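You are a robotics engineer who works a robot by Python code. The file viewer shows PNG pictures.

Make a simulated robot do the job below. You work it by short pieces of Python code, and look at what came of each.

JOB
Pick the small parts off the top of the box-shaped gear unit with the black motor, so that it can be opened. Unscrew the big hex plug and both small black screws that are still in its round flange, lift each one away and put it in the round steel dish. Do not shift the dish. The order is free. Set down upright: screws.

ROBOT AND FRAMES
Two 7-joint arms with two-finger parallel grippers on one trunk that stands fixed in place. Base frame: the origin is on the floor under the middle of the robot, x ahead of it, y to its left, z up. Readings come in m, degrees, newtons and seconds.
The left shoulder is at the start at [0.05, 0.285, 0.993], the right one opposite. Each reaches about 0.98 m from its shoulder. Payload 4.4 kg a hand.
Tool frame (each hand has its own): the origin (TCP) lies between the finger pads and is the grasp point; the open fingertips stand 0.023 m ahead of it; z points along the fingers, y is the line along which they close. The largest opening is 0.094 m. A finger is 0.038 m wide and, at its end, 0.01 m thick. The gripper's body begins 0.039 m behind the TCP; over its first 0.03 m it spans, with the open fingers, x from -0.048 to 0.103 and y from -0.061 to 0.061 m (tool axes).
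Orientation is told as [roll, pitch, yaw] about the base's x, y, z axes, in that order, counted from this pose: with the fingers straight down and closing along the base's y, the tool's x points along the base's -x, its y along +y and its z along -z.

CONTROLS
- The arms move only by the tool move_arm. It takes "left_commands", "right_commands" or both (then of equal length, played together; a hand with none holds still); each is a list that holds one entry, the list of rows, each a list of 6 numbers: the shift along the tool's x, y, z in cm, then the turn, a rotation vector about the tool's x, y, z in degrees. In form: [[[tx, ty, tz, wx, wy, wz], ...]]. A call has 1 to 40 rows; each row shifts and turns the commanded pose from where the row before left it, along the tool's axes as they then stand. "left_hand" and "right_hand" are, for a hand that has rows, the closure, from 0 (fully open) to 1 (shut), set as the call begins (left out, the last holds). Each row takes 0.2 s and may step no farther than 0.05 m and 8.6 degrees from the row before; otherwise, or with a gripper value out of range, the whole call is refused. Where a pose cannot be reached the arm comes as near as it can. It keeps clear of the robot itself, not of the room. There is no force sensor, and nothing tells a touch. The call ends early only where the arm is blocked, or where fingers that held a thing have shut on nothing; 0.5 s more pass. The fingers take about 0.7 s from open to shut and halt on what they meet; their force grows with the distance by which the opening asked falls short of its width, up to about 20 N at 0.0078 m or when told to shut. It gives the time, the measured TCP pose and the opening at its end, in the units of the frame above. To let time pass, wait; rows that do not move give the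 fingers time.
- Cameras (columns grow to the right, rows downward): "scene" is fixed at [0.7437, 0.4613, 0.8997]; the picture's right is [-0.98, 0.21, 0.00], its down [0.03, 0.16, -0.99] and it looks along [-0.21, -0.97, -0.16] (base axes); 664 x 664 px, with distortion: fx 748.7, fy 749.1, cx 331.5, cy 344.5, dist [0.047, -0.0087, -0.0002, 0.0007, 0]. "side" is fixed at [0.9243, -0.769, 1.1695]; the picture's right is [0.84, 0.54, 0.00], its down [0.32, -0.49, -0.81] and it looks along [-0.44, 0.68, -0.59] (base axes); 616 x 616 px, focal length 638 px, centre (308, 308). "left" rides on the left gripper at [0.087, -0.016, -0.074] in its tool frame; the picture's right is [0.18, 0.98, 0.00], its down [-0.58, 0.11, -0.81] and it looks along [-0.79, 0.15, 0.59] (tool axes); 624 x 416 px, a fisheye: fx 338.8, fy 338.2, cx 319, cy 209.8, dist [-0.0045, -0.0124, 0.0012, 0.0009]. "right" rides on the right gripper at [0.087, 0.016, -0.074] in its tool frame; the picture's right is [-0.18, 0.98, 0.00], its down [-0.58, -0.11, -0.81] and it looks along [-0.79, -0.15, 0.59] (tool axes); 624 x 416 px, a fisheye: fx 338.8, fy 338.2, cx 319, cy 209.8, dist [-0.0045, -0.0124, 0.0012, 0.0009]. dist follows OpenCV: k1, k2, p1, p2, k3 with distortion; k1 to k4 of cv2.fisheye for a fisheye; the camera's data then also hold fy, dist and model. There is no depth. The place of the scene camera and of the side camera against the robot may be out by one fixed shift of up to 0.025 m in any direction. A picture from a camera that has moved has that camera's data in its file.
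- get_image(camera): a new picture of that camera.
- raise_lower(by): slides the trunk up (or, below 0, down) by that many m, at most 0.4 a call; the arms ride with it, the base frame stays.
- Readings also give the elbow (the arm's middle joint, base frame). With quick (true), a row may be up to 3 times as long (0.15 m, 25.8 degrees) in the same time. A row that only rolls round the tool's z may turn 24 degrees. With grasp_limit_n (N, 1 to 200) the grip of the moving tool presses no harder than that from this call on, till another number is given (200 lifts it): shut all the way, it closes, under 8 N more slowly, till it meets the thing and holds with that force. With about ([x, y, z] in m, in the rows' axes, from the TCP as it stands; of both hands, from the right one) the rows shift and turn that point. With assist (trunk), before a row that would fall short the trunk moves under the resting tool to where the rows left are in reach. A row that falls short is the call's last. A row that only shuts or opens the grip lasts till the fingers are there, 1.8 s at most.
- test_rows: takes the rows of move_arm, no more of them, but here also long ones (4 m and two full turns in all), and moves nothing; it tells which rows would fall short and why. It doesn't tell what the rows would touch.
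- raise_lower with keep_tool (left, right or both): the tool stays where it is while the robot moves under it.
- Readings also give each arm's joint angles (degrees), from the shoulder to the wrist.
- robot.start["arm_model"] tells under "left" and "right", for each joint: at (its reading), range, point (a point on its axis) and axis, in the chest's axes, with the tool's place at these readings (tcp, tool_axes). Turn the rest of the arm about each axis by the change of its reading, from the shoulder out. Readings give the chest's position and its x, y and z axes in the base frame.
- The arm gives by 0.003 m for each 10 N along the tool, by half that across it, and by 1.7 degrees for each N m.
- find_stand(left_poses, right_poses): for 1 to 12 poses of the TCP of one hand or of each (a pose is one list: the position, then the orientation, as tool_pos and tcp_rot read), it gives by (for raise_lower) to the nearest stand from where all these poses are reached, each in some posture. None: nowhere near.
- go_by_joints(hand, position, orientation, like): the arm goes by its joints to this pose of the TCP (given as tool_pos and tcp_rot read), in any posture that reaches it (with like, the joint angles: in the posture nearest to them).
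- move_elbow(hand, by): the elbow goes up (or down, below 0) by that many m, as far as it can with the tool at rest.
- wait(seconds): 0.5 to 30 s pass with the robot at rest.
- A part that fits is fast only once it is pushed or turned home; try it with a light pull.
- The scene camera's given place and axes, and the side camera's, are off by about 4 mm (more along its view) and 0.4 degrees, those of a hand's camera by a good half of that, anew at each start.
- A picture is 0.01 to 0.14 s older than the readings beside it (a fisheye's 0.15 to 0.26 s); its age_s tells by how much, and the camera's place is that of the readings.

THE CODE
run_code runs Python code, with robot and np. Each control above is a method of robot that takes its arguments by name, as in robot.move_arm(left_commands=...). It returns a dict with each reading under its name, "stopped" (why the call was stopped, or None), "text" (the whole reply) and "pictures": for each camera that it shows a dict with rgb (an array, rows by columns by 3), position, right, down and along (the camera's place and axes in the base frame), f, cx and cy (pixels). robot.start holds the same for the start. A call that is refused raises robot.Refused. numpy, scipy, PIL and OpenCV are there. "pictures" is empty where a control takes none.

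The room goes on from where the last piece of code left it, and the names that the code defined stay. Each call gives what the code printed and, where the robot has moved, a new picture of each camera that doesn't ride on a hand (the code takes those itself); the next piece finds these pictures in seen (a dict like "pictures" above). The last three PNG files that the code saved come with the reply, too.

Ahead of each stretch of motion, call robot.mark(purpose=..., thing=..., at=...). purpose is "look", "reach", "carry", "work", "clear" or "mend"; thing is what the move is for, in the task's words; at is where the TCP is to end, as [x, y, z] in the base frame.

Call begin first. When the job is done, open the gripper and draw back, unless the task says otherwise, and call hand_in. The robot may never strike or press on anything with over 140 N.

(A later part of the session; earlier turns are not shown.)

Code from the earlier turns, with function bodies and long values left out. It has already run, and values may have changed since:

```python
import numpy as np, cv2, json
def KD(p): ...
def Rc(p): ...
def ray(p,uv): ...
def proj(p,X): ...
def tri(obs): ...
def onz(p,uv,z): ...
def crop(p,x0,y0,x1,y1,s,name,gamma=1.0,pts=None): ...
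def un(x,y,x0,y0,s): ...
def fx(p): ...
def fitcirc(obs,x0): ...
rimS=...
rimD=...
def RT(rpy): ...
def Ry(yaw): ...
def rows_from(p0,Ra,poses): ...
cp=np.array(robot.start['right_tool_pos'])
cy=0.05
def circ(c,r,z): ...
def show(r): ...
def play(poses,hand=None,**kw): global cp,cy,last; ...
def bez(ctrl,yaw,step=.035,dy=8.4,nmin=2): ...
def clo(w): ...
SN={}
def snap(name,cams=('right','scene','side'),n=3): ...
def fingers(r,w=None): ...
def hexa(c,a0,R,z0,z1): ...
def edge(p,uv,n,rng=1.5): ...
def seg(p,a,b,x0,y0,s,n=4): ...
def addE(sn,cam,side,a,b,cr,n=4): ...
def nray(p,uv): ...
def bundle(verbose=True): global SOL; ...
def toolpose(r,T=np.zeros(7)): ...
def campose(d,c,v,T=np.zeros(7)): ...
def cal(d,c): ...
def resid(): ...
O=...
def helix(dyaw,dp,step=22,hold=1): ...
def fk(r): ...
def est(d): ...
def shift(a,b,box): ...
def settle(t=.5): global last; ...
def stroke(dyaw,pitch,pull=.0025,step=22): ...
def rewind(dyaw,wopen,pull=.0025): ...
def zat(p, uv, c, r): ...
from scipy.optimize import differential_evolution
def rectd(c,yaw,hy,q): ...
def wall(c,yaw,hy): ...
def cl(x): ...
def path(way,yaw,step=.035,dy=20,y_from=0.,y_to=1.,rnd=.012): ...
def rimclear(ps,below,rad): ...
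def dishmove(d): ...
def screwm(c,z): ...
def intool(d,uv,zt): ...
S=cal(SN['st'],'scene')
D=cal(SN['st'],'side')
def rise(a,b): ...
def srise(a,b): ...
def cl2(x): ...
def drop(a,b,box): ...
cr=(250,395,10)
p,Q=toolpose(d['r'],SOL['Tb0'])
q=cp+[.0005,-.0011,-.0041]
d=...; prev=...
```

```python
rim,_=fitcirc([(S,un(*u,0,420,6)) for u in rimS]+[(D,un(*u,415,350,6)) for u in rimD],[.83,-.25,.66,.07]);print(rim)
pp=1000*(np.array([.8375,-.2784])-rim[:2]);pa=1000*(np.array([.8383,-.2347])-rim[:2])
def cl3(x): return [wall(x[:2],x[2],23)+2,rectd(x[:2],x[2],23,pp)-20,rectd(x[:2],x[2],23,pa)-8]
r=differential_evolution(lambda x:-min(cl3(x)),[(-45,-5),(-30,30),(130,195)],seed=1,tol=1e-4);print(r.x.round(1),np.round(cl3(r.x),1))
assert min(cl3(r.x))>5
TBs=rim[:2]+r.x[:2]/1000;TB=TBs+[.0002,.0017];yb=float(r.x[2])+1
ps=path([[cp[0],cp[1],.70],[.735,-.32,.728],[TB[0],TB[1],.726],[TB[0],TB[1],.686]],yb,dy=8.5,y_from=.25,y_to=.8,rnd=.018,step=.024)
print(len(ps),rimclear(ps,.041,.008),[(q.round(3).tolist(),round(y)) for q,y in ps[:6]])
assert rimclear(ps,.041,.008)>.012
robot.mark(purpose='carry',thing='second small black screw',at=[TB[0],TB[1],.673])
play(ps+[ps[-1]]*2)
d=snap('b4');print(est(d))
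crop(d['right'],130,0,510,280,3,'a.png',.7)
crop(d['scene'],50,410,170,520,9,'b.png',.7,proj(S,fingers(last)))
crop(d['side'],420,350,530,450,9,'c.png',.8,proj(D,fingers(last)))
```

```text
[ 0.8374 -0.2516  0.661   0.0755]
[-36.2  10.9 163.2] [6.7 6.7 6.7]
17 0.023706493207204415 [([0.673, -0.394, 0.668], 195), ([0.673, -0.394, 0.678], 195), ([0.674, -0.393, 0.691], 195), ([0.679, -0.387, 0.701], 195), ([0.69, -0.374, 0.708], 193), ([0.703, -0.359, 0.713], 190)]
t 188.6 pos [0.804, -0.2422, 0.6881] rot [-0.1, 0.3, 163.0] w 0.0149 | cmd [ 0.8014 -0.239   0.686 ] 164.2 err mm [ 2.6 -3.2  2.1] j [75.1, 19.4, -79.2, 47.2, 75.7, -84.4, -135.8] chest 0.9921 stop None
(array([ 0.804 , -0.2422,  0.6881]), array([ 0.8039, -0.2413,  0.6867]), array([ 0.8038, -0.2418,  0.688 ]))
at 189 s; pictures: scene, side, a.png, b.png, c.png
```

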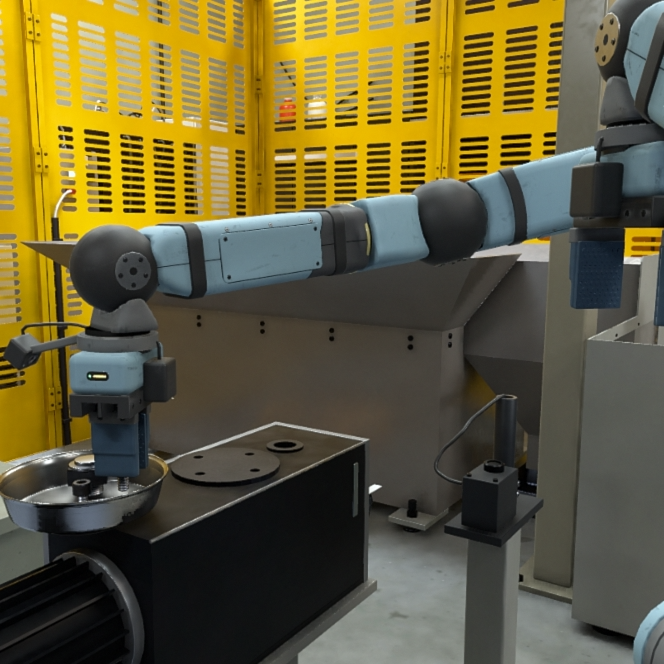

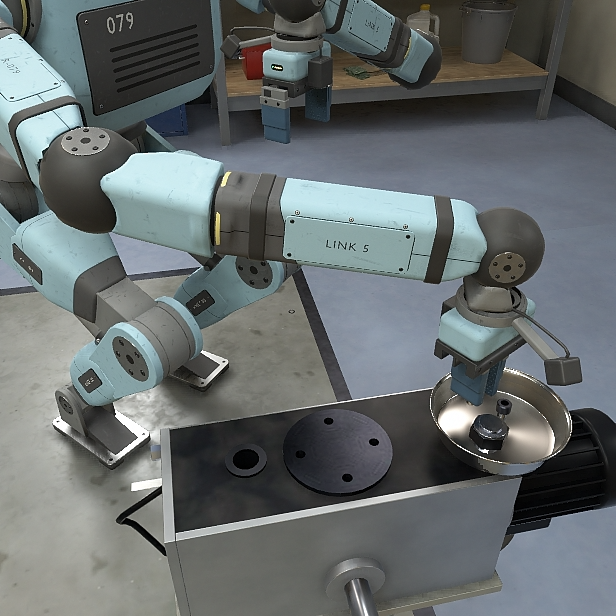

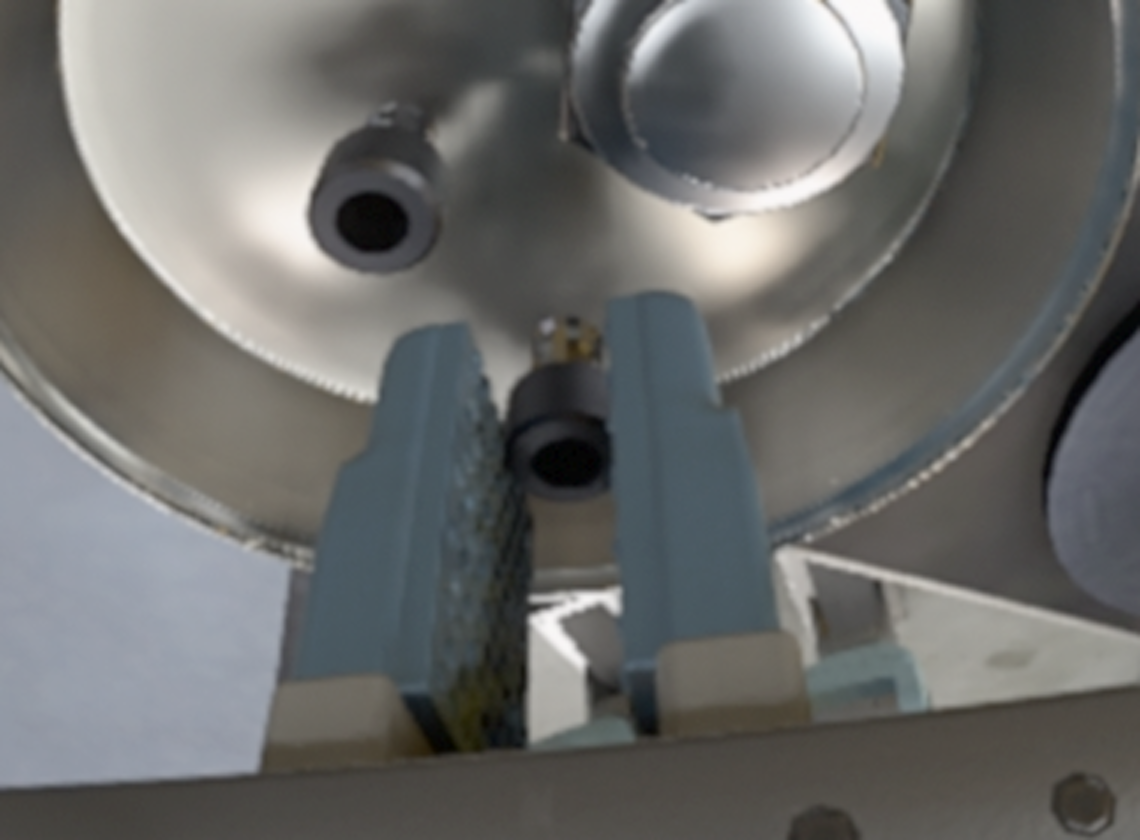

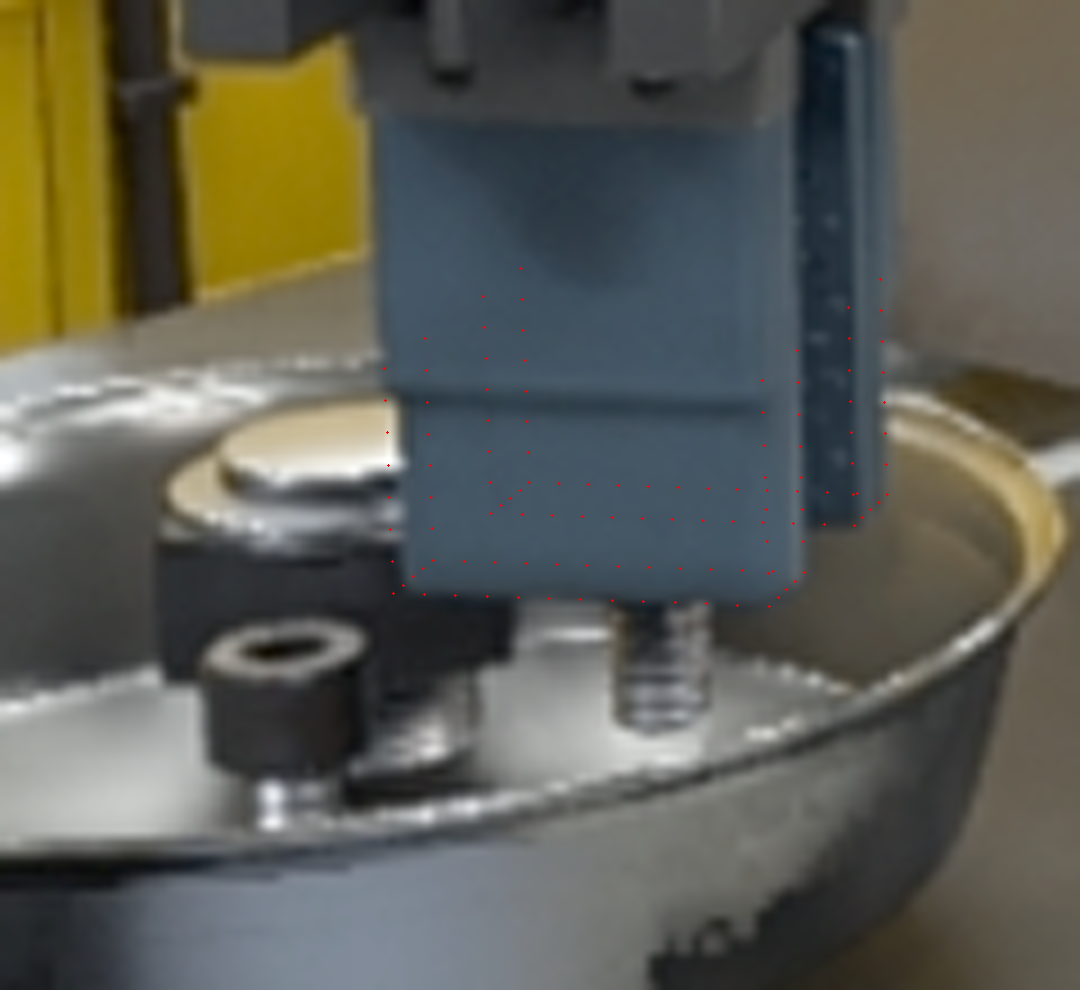

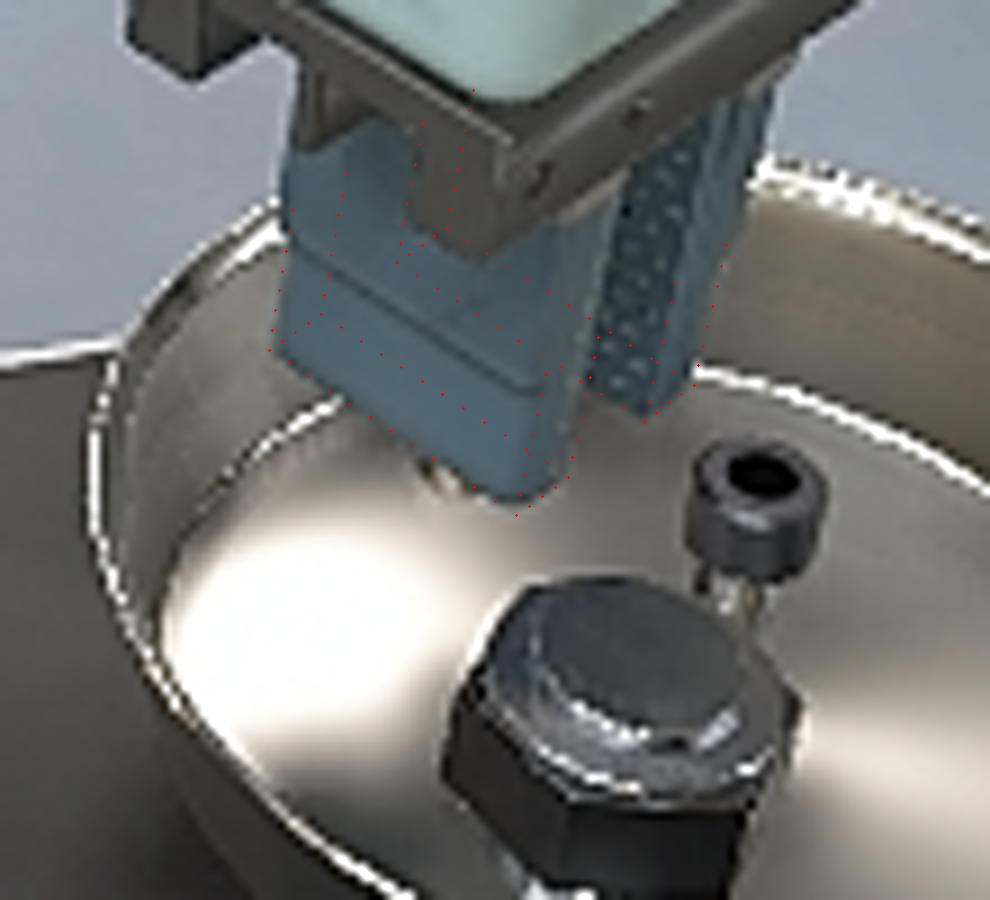

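```python
XA=tri([(S,un(284,650,50,410,9)),(D,un(762,475,420,350,9))]);print('A',XA)
c=np.array([.8035,-.2420])
zt=zat(S,un(590,600,50,410,9),c,.0172)-.0004;zb=zat(S,un(664,734,50,410,9),c,.0045);print('tip',zt,'screw tip',zb,zt+.023-zb)
ztcp=zt+.023
print('A in tool',1000*intool(d,un(372,222,130,0,3),ztcp-XA[0][2]),'plug in tool',1000*intool(d,un(744,88,130,0,3),ztcp-.667))
print('clear now',np.round(cl3(np.r_[1000*(c-rim[:2]),163]),1))
```

```text
A (array([ 0.83839239, -0.23480249,  0.65886161]), [np.float64(0.1), np.float64(0.1)])
tip 0.6649663756753024 screw tip 0.646420688865044 0.041545686810258387
A in tool [ 30.39675403 -17.41686439  29.10477034] plug in tool [43.54367278 25.96883993 20.96637568]
clear now [8.8 4.2 4.1]
at 189 s; pictures: none, as the robot has not moved
```

```python
q=cp.copy();s=np.array([-.0026,.0008,0])
play([(q+s*k-[0,0,z],cy) for k,z in [(.5,.0015),(1,.0045),(1,.0075),(1,.010),(1,.0118),(1,.013),(1,.0138)]+[(1,.0138)]*4])
d=snap('b5');print(est(d))
d0=dict(d);d0['scene']={'rgb':np.roll(d['scene']['rgb'],-14,0)}
X=cp+[0,.02,.02];k=(proj(S,X+[0,0,.001])-proj(S,X))[0,1]
sh=shift(SN['b4']['scene'],d0['scene'],(96,405,146,462));print(sh,'drop mm',(sh[0][1]+14)/-k)
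crop(d['right'],130,0,510,280,3,'a.png',.7)
crop(d['scene'],50,410,170,520,9,'b.png',.7)
crop(d['side'],420,350,530,450,9,'c.png',.8)
```

```text
t 190.9 pos [0.8005, -0.2413, 0.6755] rot [-0.1, 0.2, 163.0] w 0.0149 | cmd [ 0.7988 -0.2382  0.6722] 164.2 err mm [ 1.7 -3.1  3.3] j [74.1, 19.4, -79.2, 47.3, 75.2, -83.5, -135.7] chest 0.992 stop None
(array([ 0.8005, -0.2413,  0.6755]), array([ 0.8012, -0.2408,  0.6743]), array([ 0.801 , -0.2412,  0.675 ]))
(array([3.8969727, 0.4864807], dtype=float32), 0.9799409528935586) drop mm 13.134286564083206
at 191 s; pictures: scene, side, a.png, b.png, c.png
```

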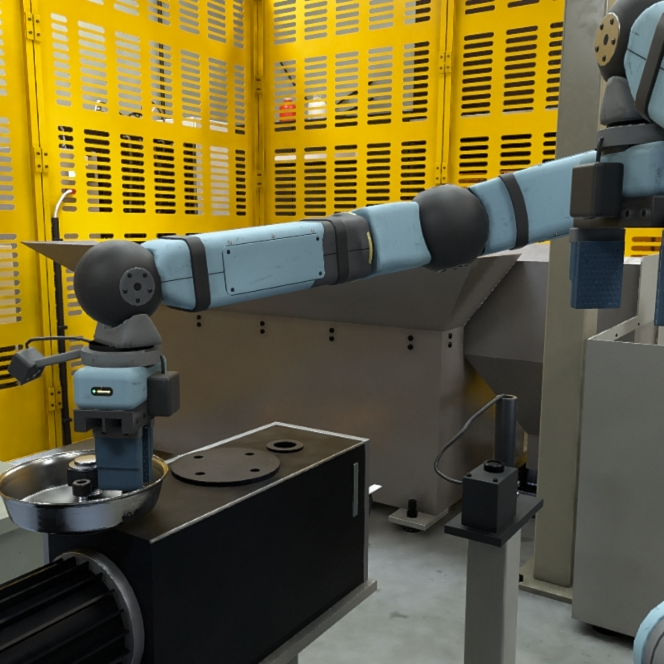

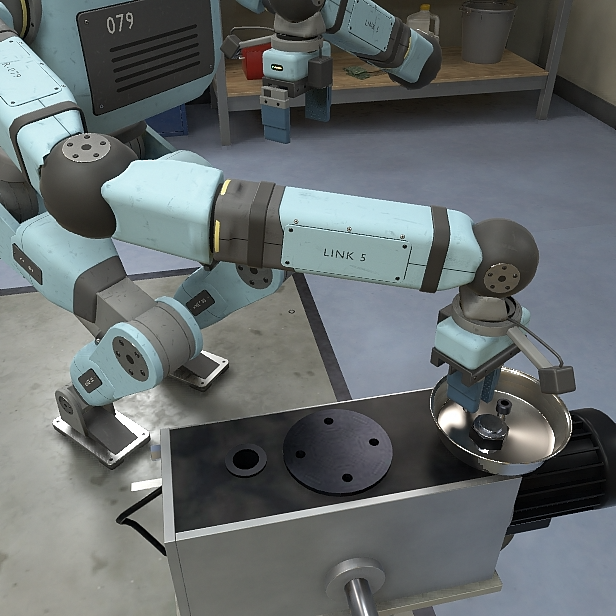

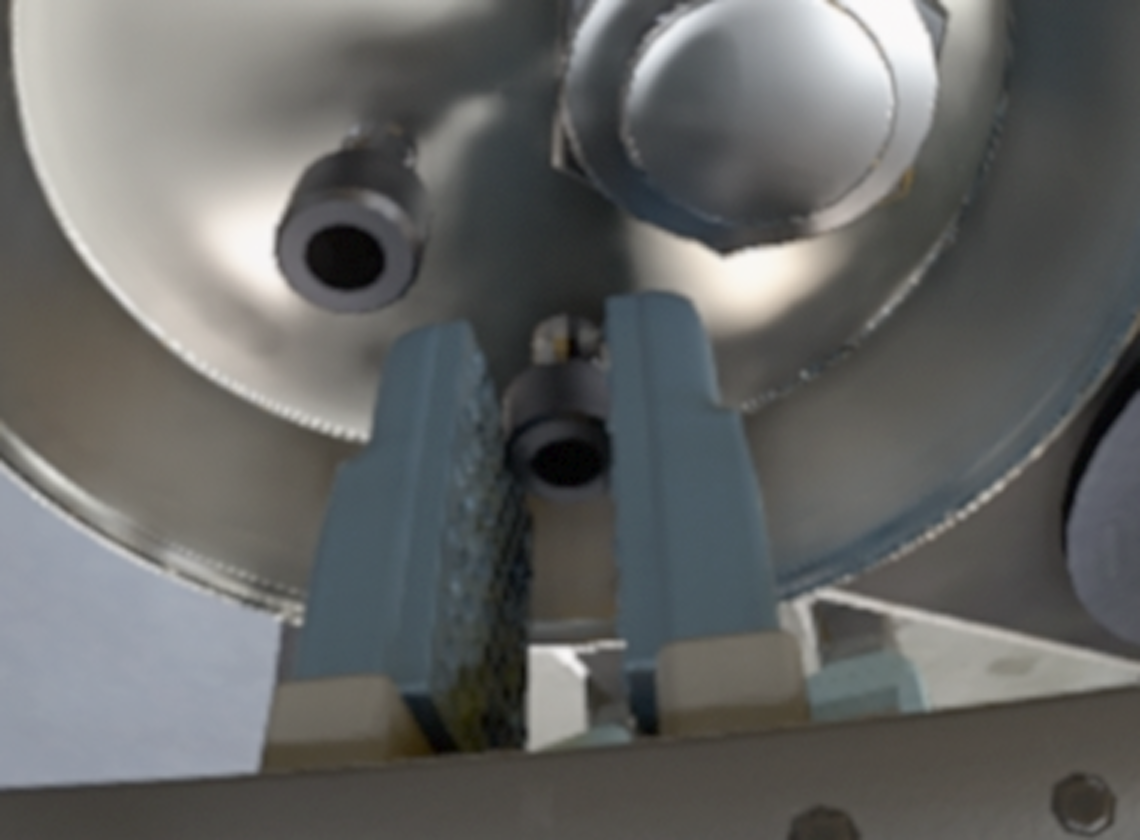

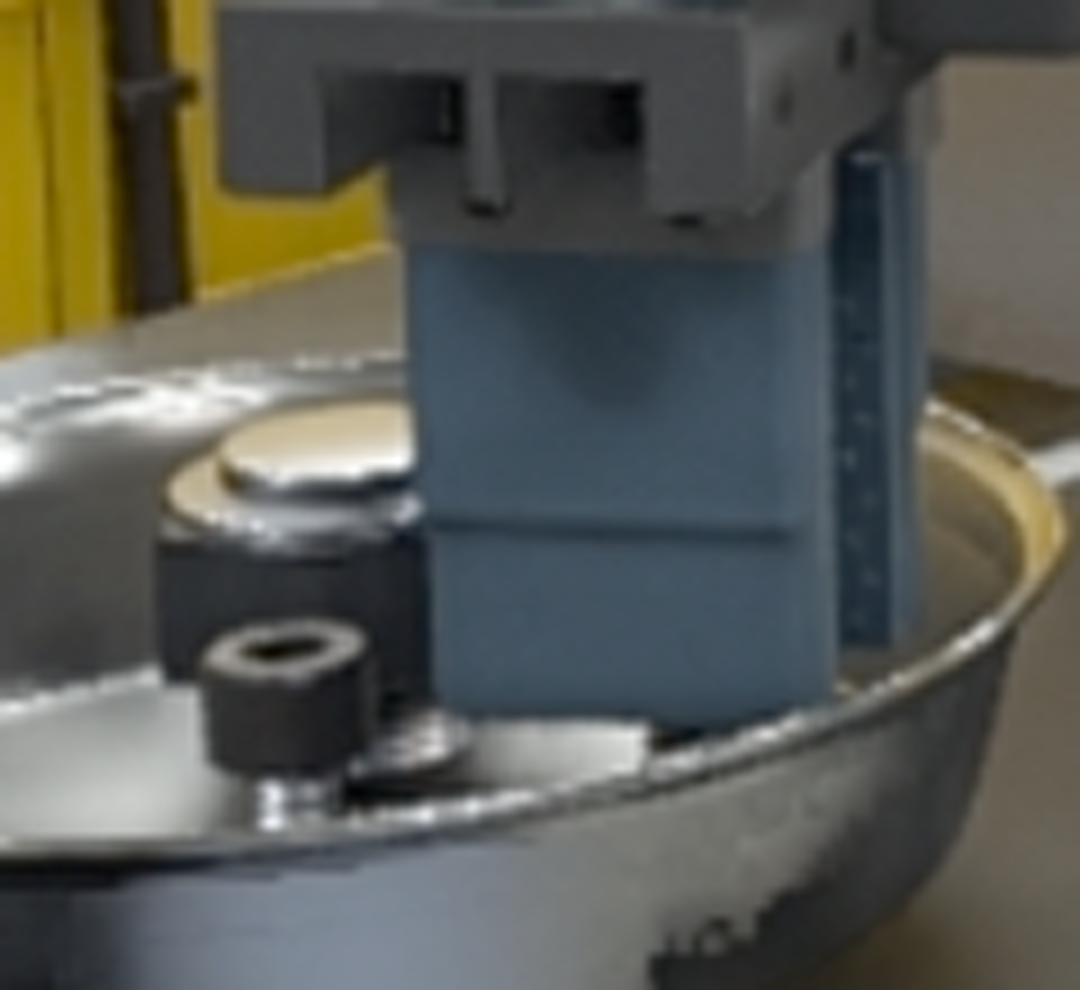

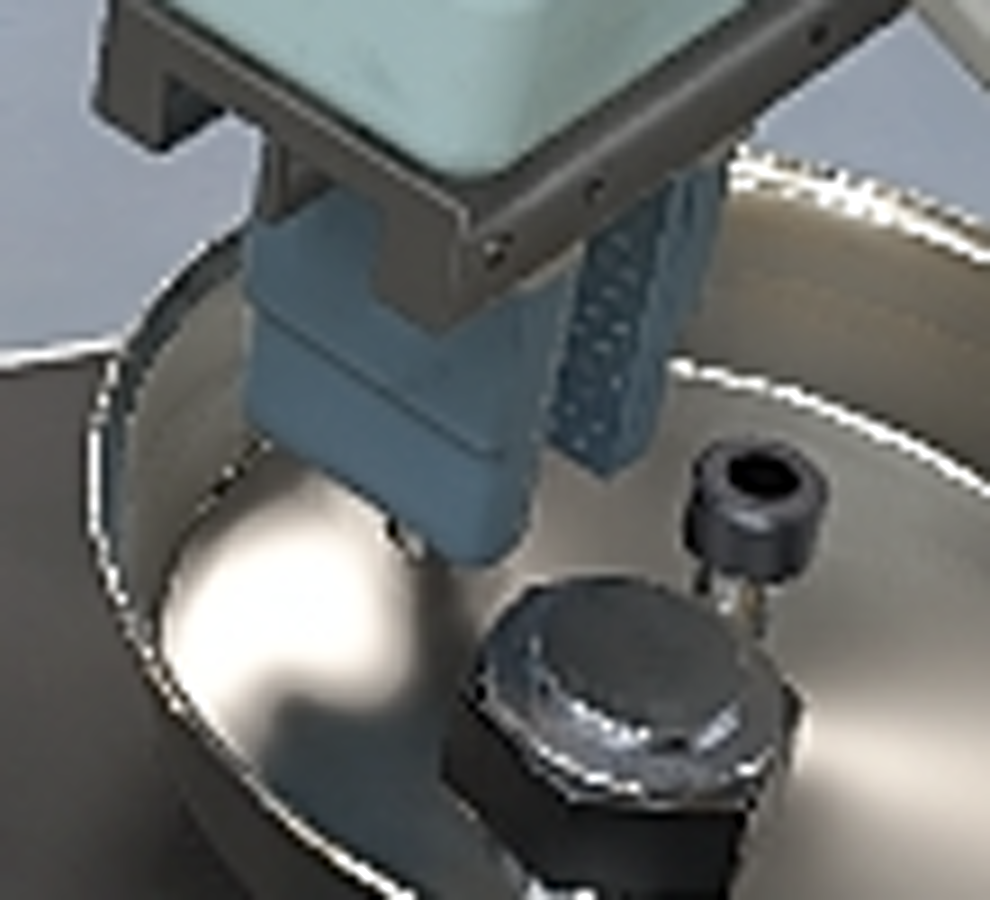

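```python
robot.mark(purpose='clear',thing='second small black screw',at=[.66,-.33,.82])
play([(cp,cy)]*4,hand=clo(.025))
d=snap('b6')
crop(d['right'],130,0,510,280,3,'a.png',.7)
```

```text
t 192.3 pos [0.8006, -0.241, 0.6735] rot [-0.1, 0.2, 163.0] w 0.025 | cmd [ 0.7988 -0.2382  0.6722] 164.2 err mm [ 1.8 -2.8  1.3] j [74.0, 19.4, -79.2, 47.2, 75.2, -83.4, -135.7] chest 0.992 stop None
at 192 s; pictures: scene, side, a.png
```

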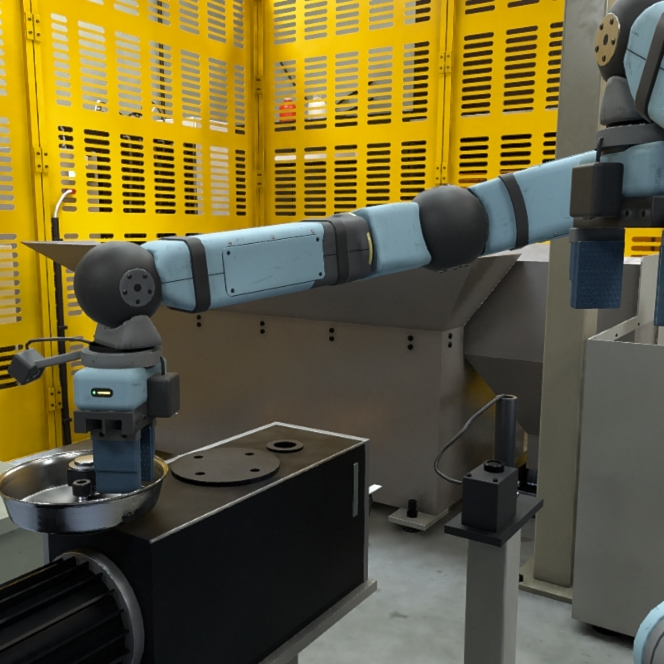

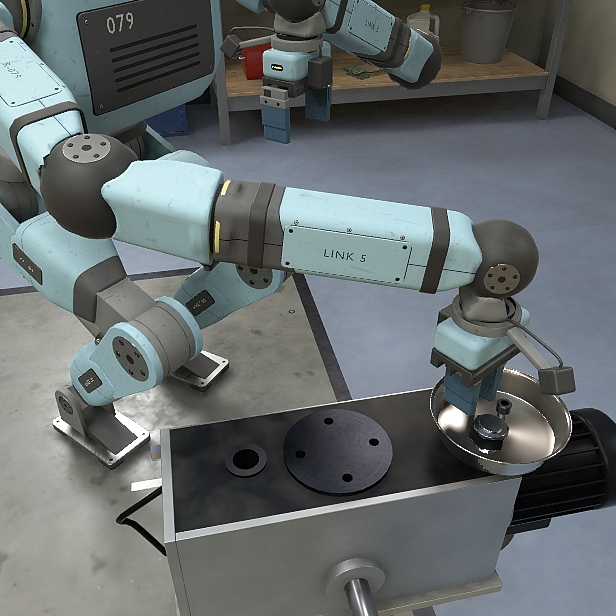

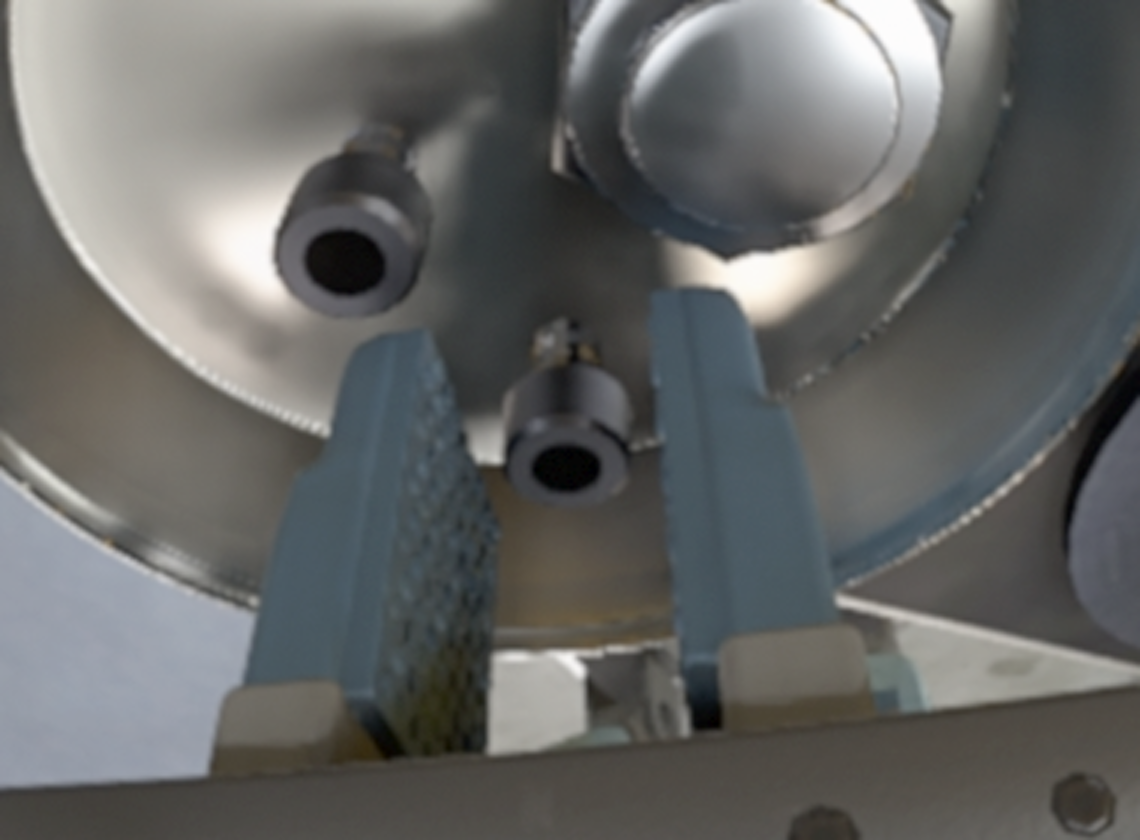

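```python
robot.mark(purpose='clear',thing='round steel dish',at=[.60,-.35,.84])
play(path([[cp[0],cp[1],.72]],cy,step=.012))
ps=bez([[cp[0]-.02,cp[1]-.01,.80],[.60,-.35,.84]],cy,step=.035)
t=robot.test_rows(right_commands=[rows_from(cp,Ry(cy),[(q,Ry(y)) for q,y in ps])])['text'];print(t)
assert 'every row' in t
play(ps,hand=0.0)
settle(1.0)
d=snap('end')
print('dish px',shift(SN['st']['side'],d['side'],(530,430,580,478)),shift(SN['st']['side'],d['side'],(425,360,480,400)),shift(SN['st']['scene'],d['scene'],(14,490,60,535)))
crop(d['scene'],0,410,310,550,4,'a.png',.7)
crop(d['side'],210,350,590,510,3,'b.png',.8)
```

```text
t 194.0 pos [0.8013, -0.2416, 0.723] rot [-0.1, 0.3, 163.0] w 0.025 | cmd [ 0.7988 -0.2382  0.72  ] 164.2 err mm [ 2.5 -3.4  3. ] j [77.5, 20.9, -79.6, 50.5, 77.2, -86.8, -134.1] chest 0.9922 stop None
every row is in reach
t 196.6 pos [0.6003, -0.3488, 0.8431] rot [-0.1, 0.2, 162.9] w 0.0941 | cmd [ 0.6  -0.35  0.84] 164.2 err mm [0.3 1.2 3.1] j [79.6, 54.6, -74.5, 100.9, 85.3, -97.8, -117.8] chest 0.9917 stop None
t 197.6 pos [0.6006, -0.3488, 0.8429] rot [-0.1, 0.1, 162.9] w 0.0941 | cmd [ 0.6  -0.35  0.84] 164.2 err mm [0.6 1.2 2.9] j [79.6, 54.5, -74.5, 100.8, 85.3, -97.9, -117.8] chest 0.9917 stop None
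dish px (array([-0.02368164,  0.02102661], dtype=float32), 0.9998055270364609) (array([ 0.05221558, -0.01028442], dtype=float32), 0.966852591266568) (array([0.14956188, 0.01135254], dtype=float32), 0.9946514820101261)
at 198 s; pictures: scene, side, a.png, b.png
```

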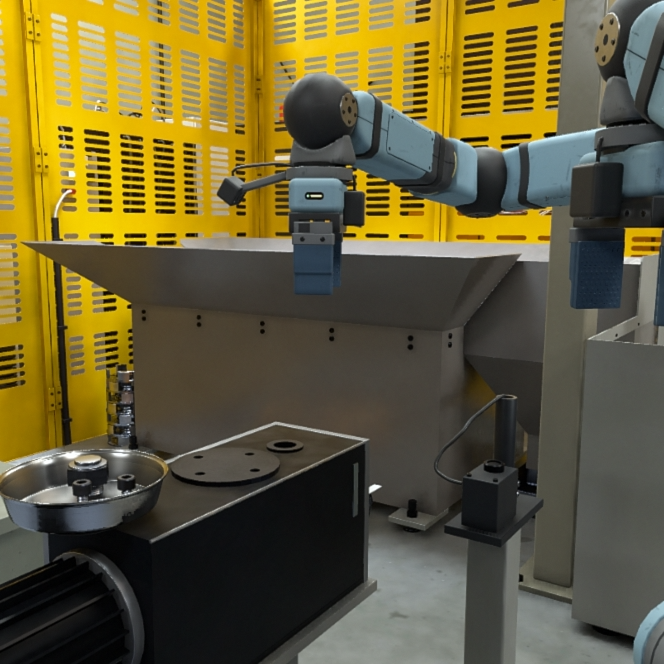

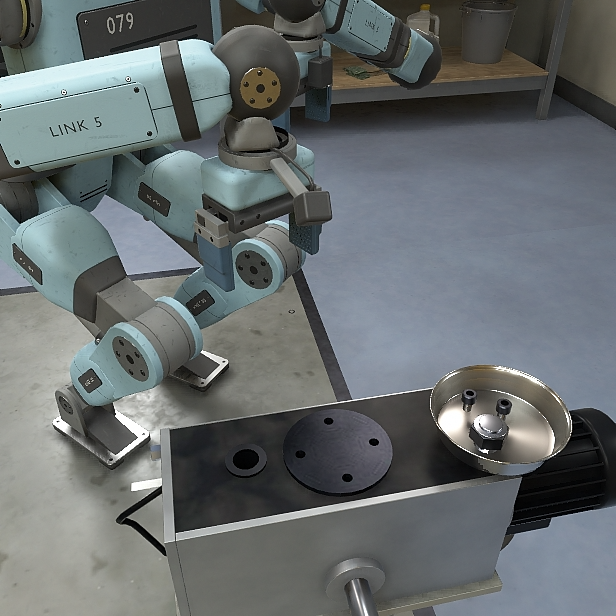

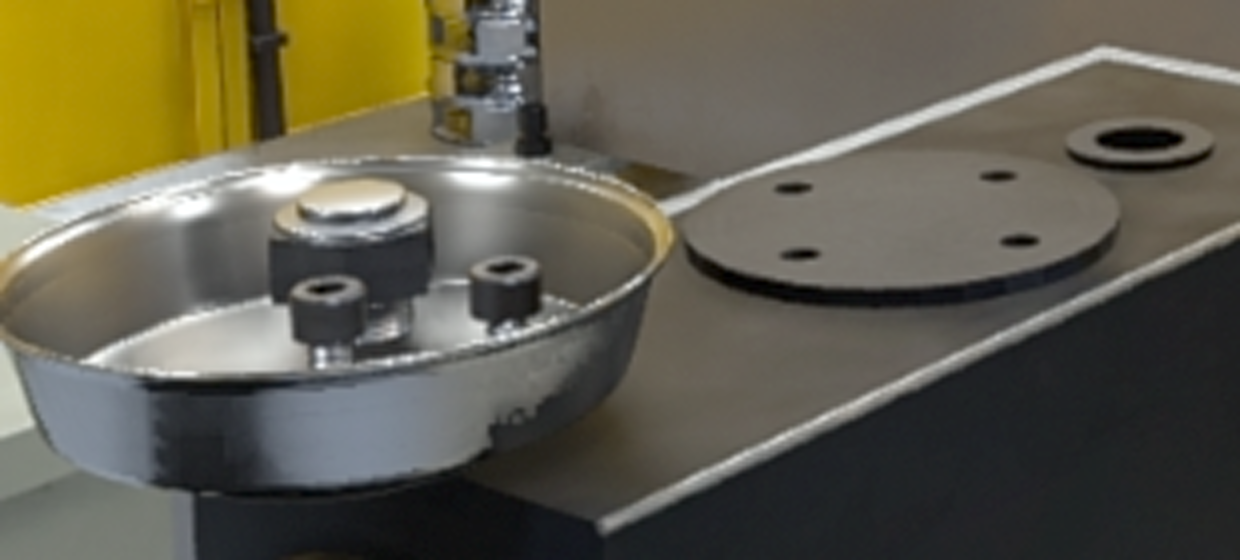

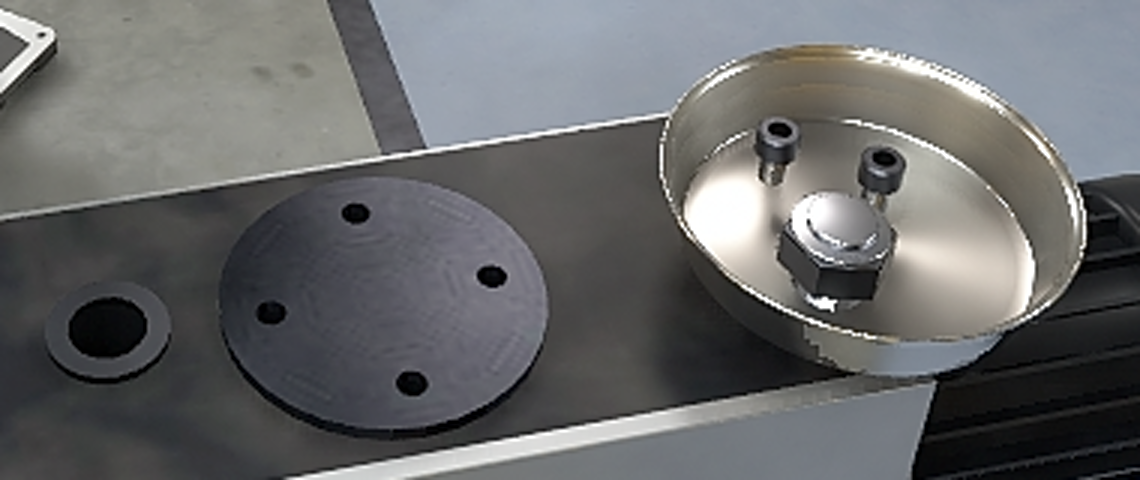

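Request:
hand_in()

```text
Handed in.
```

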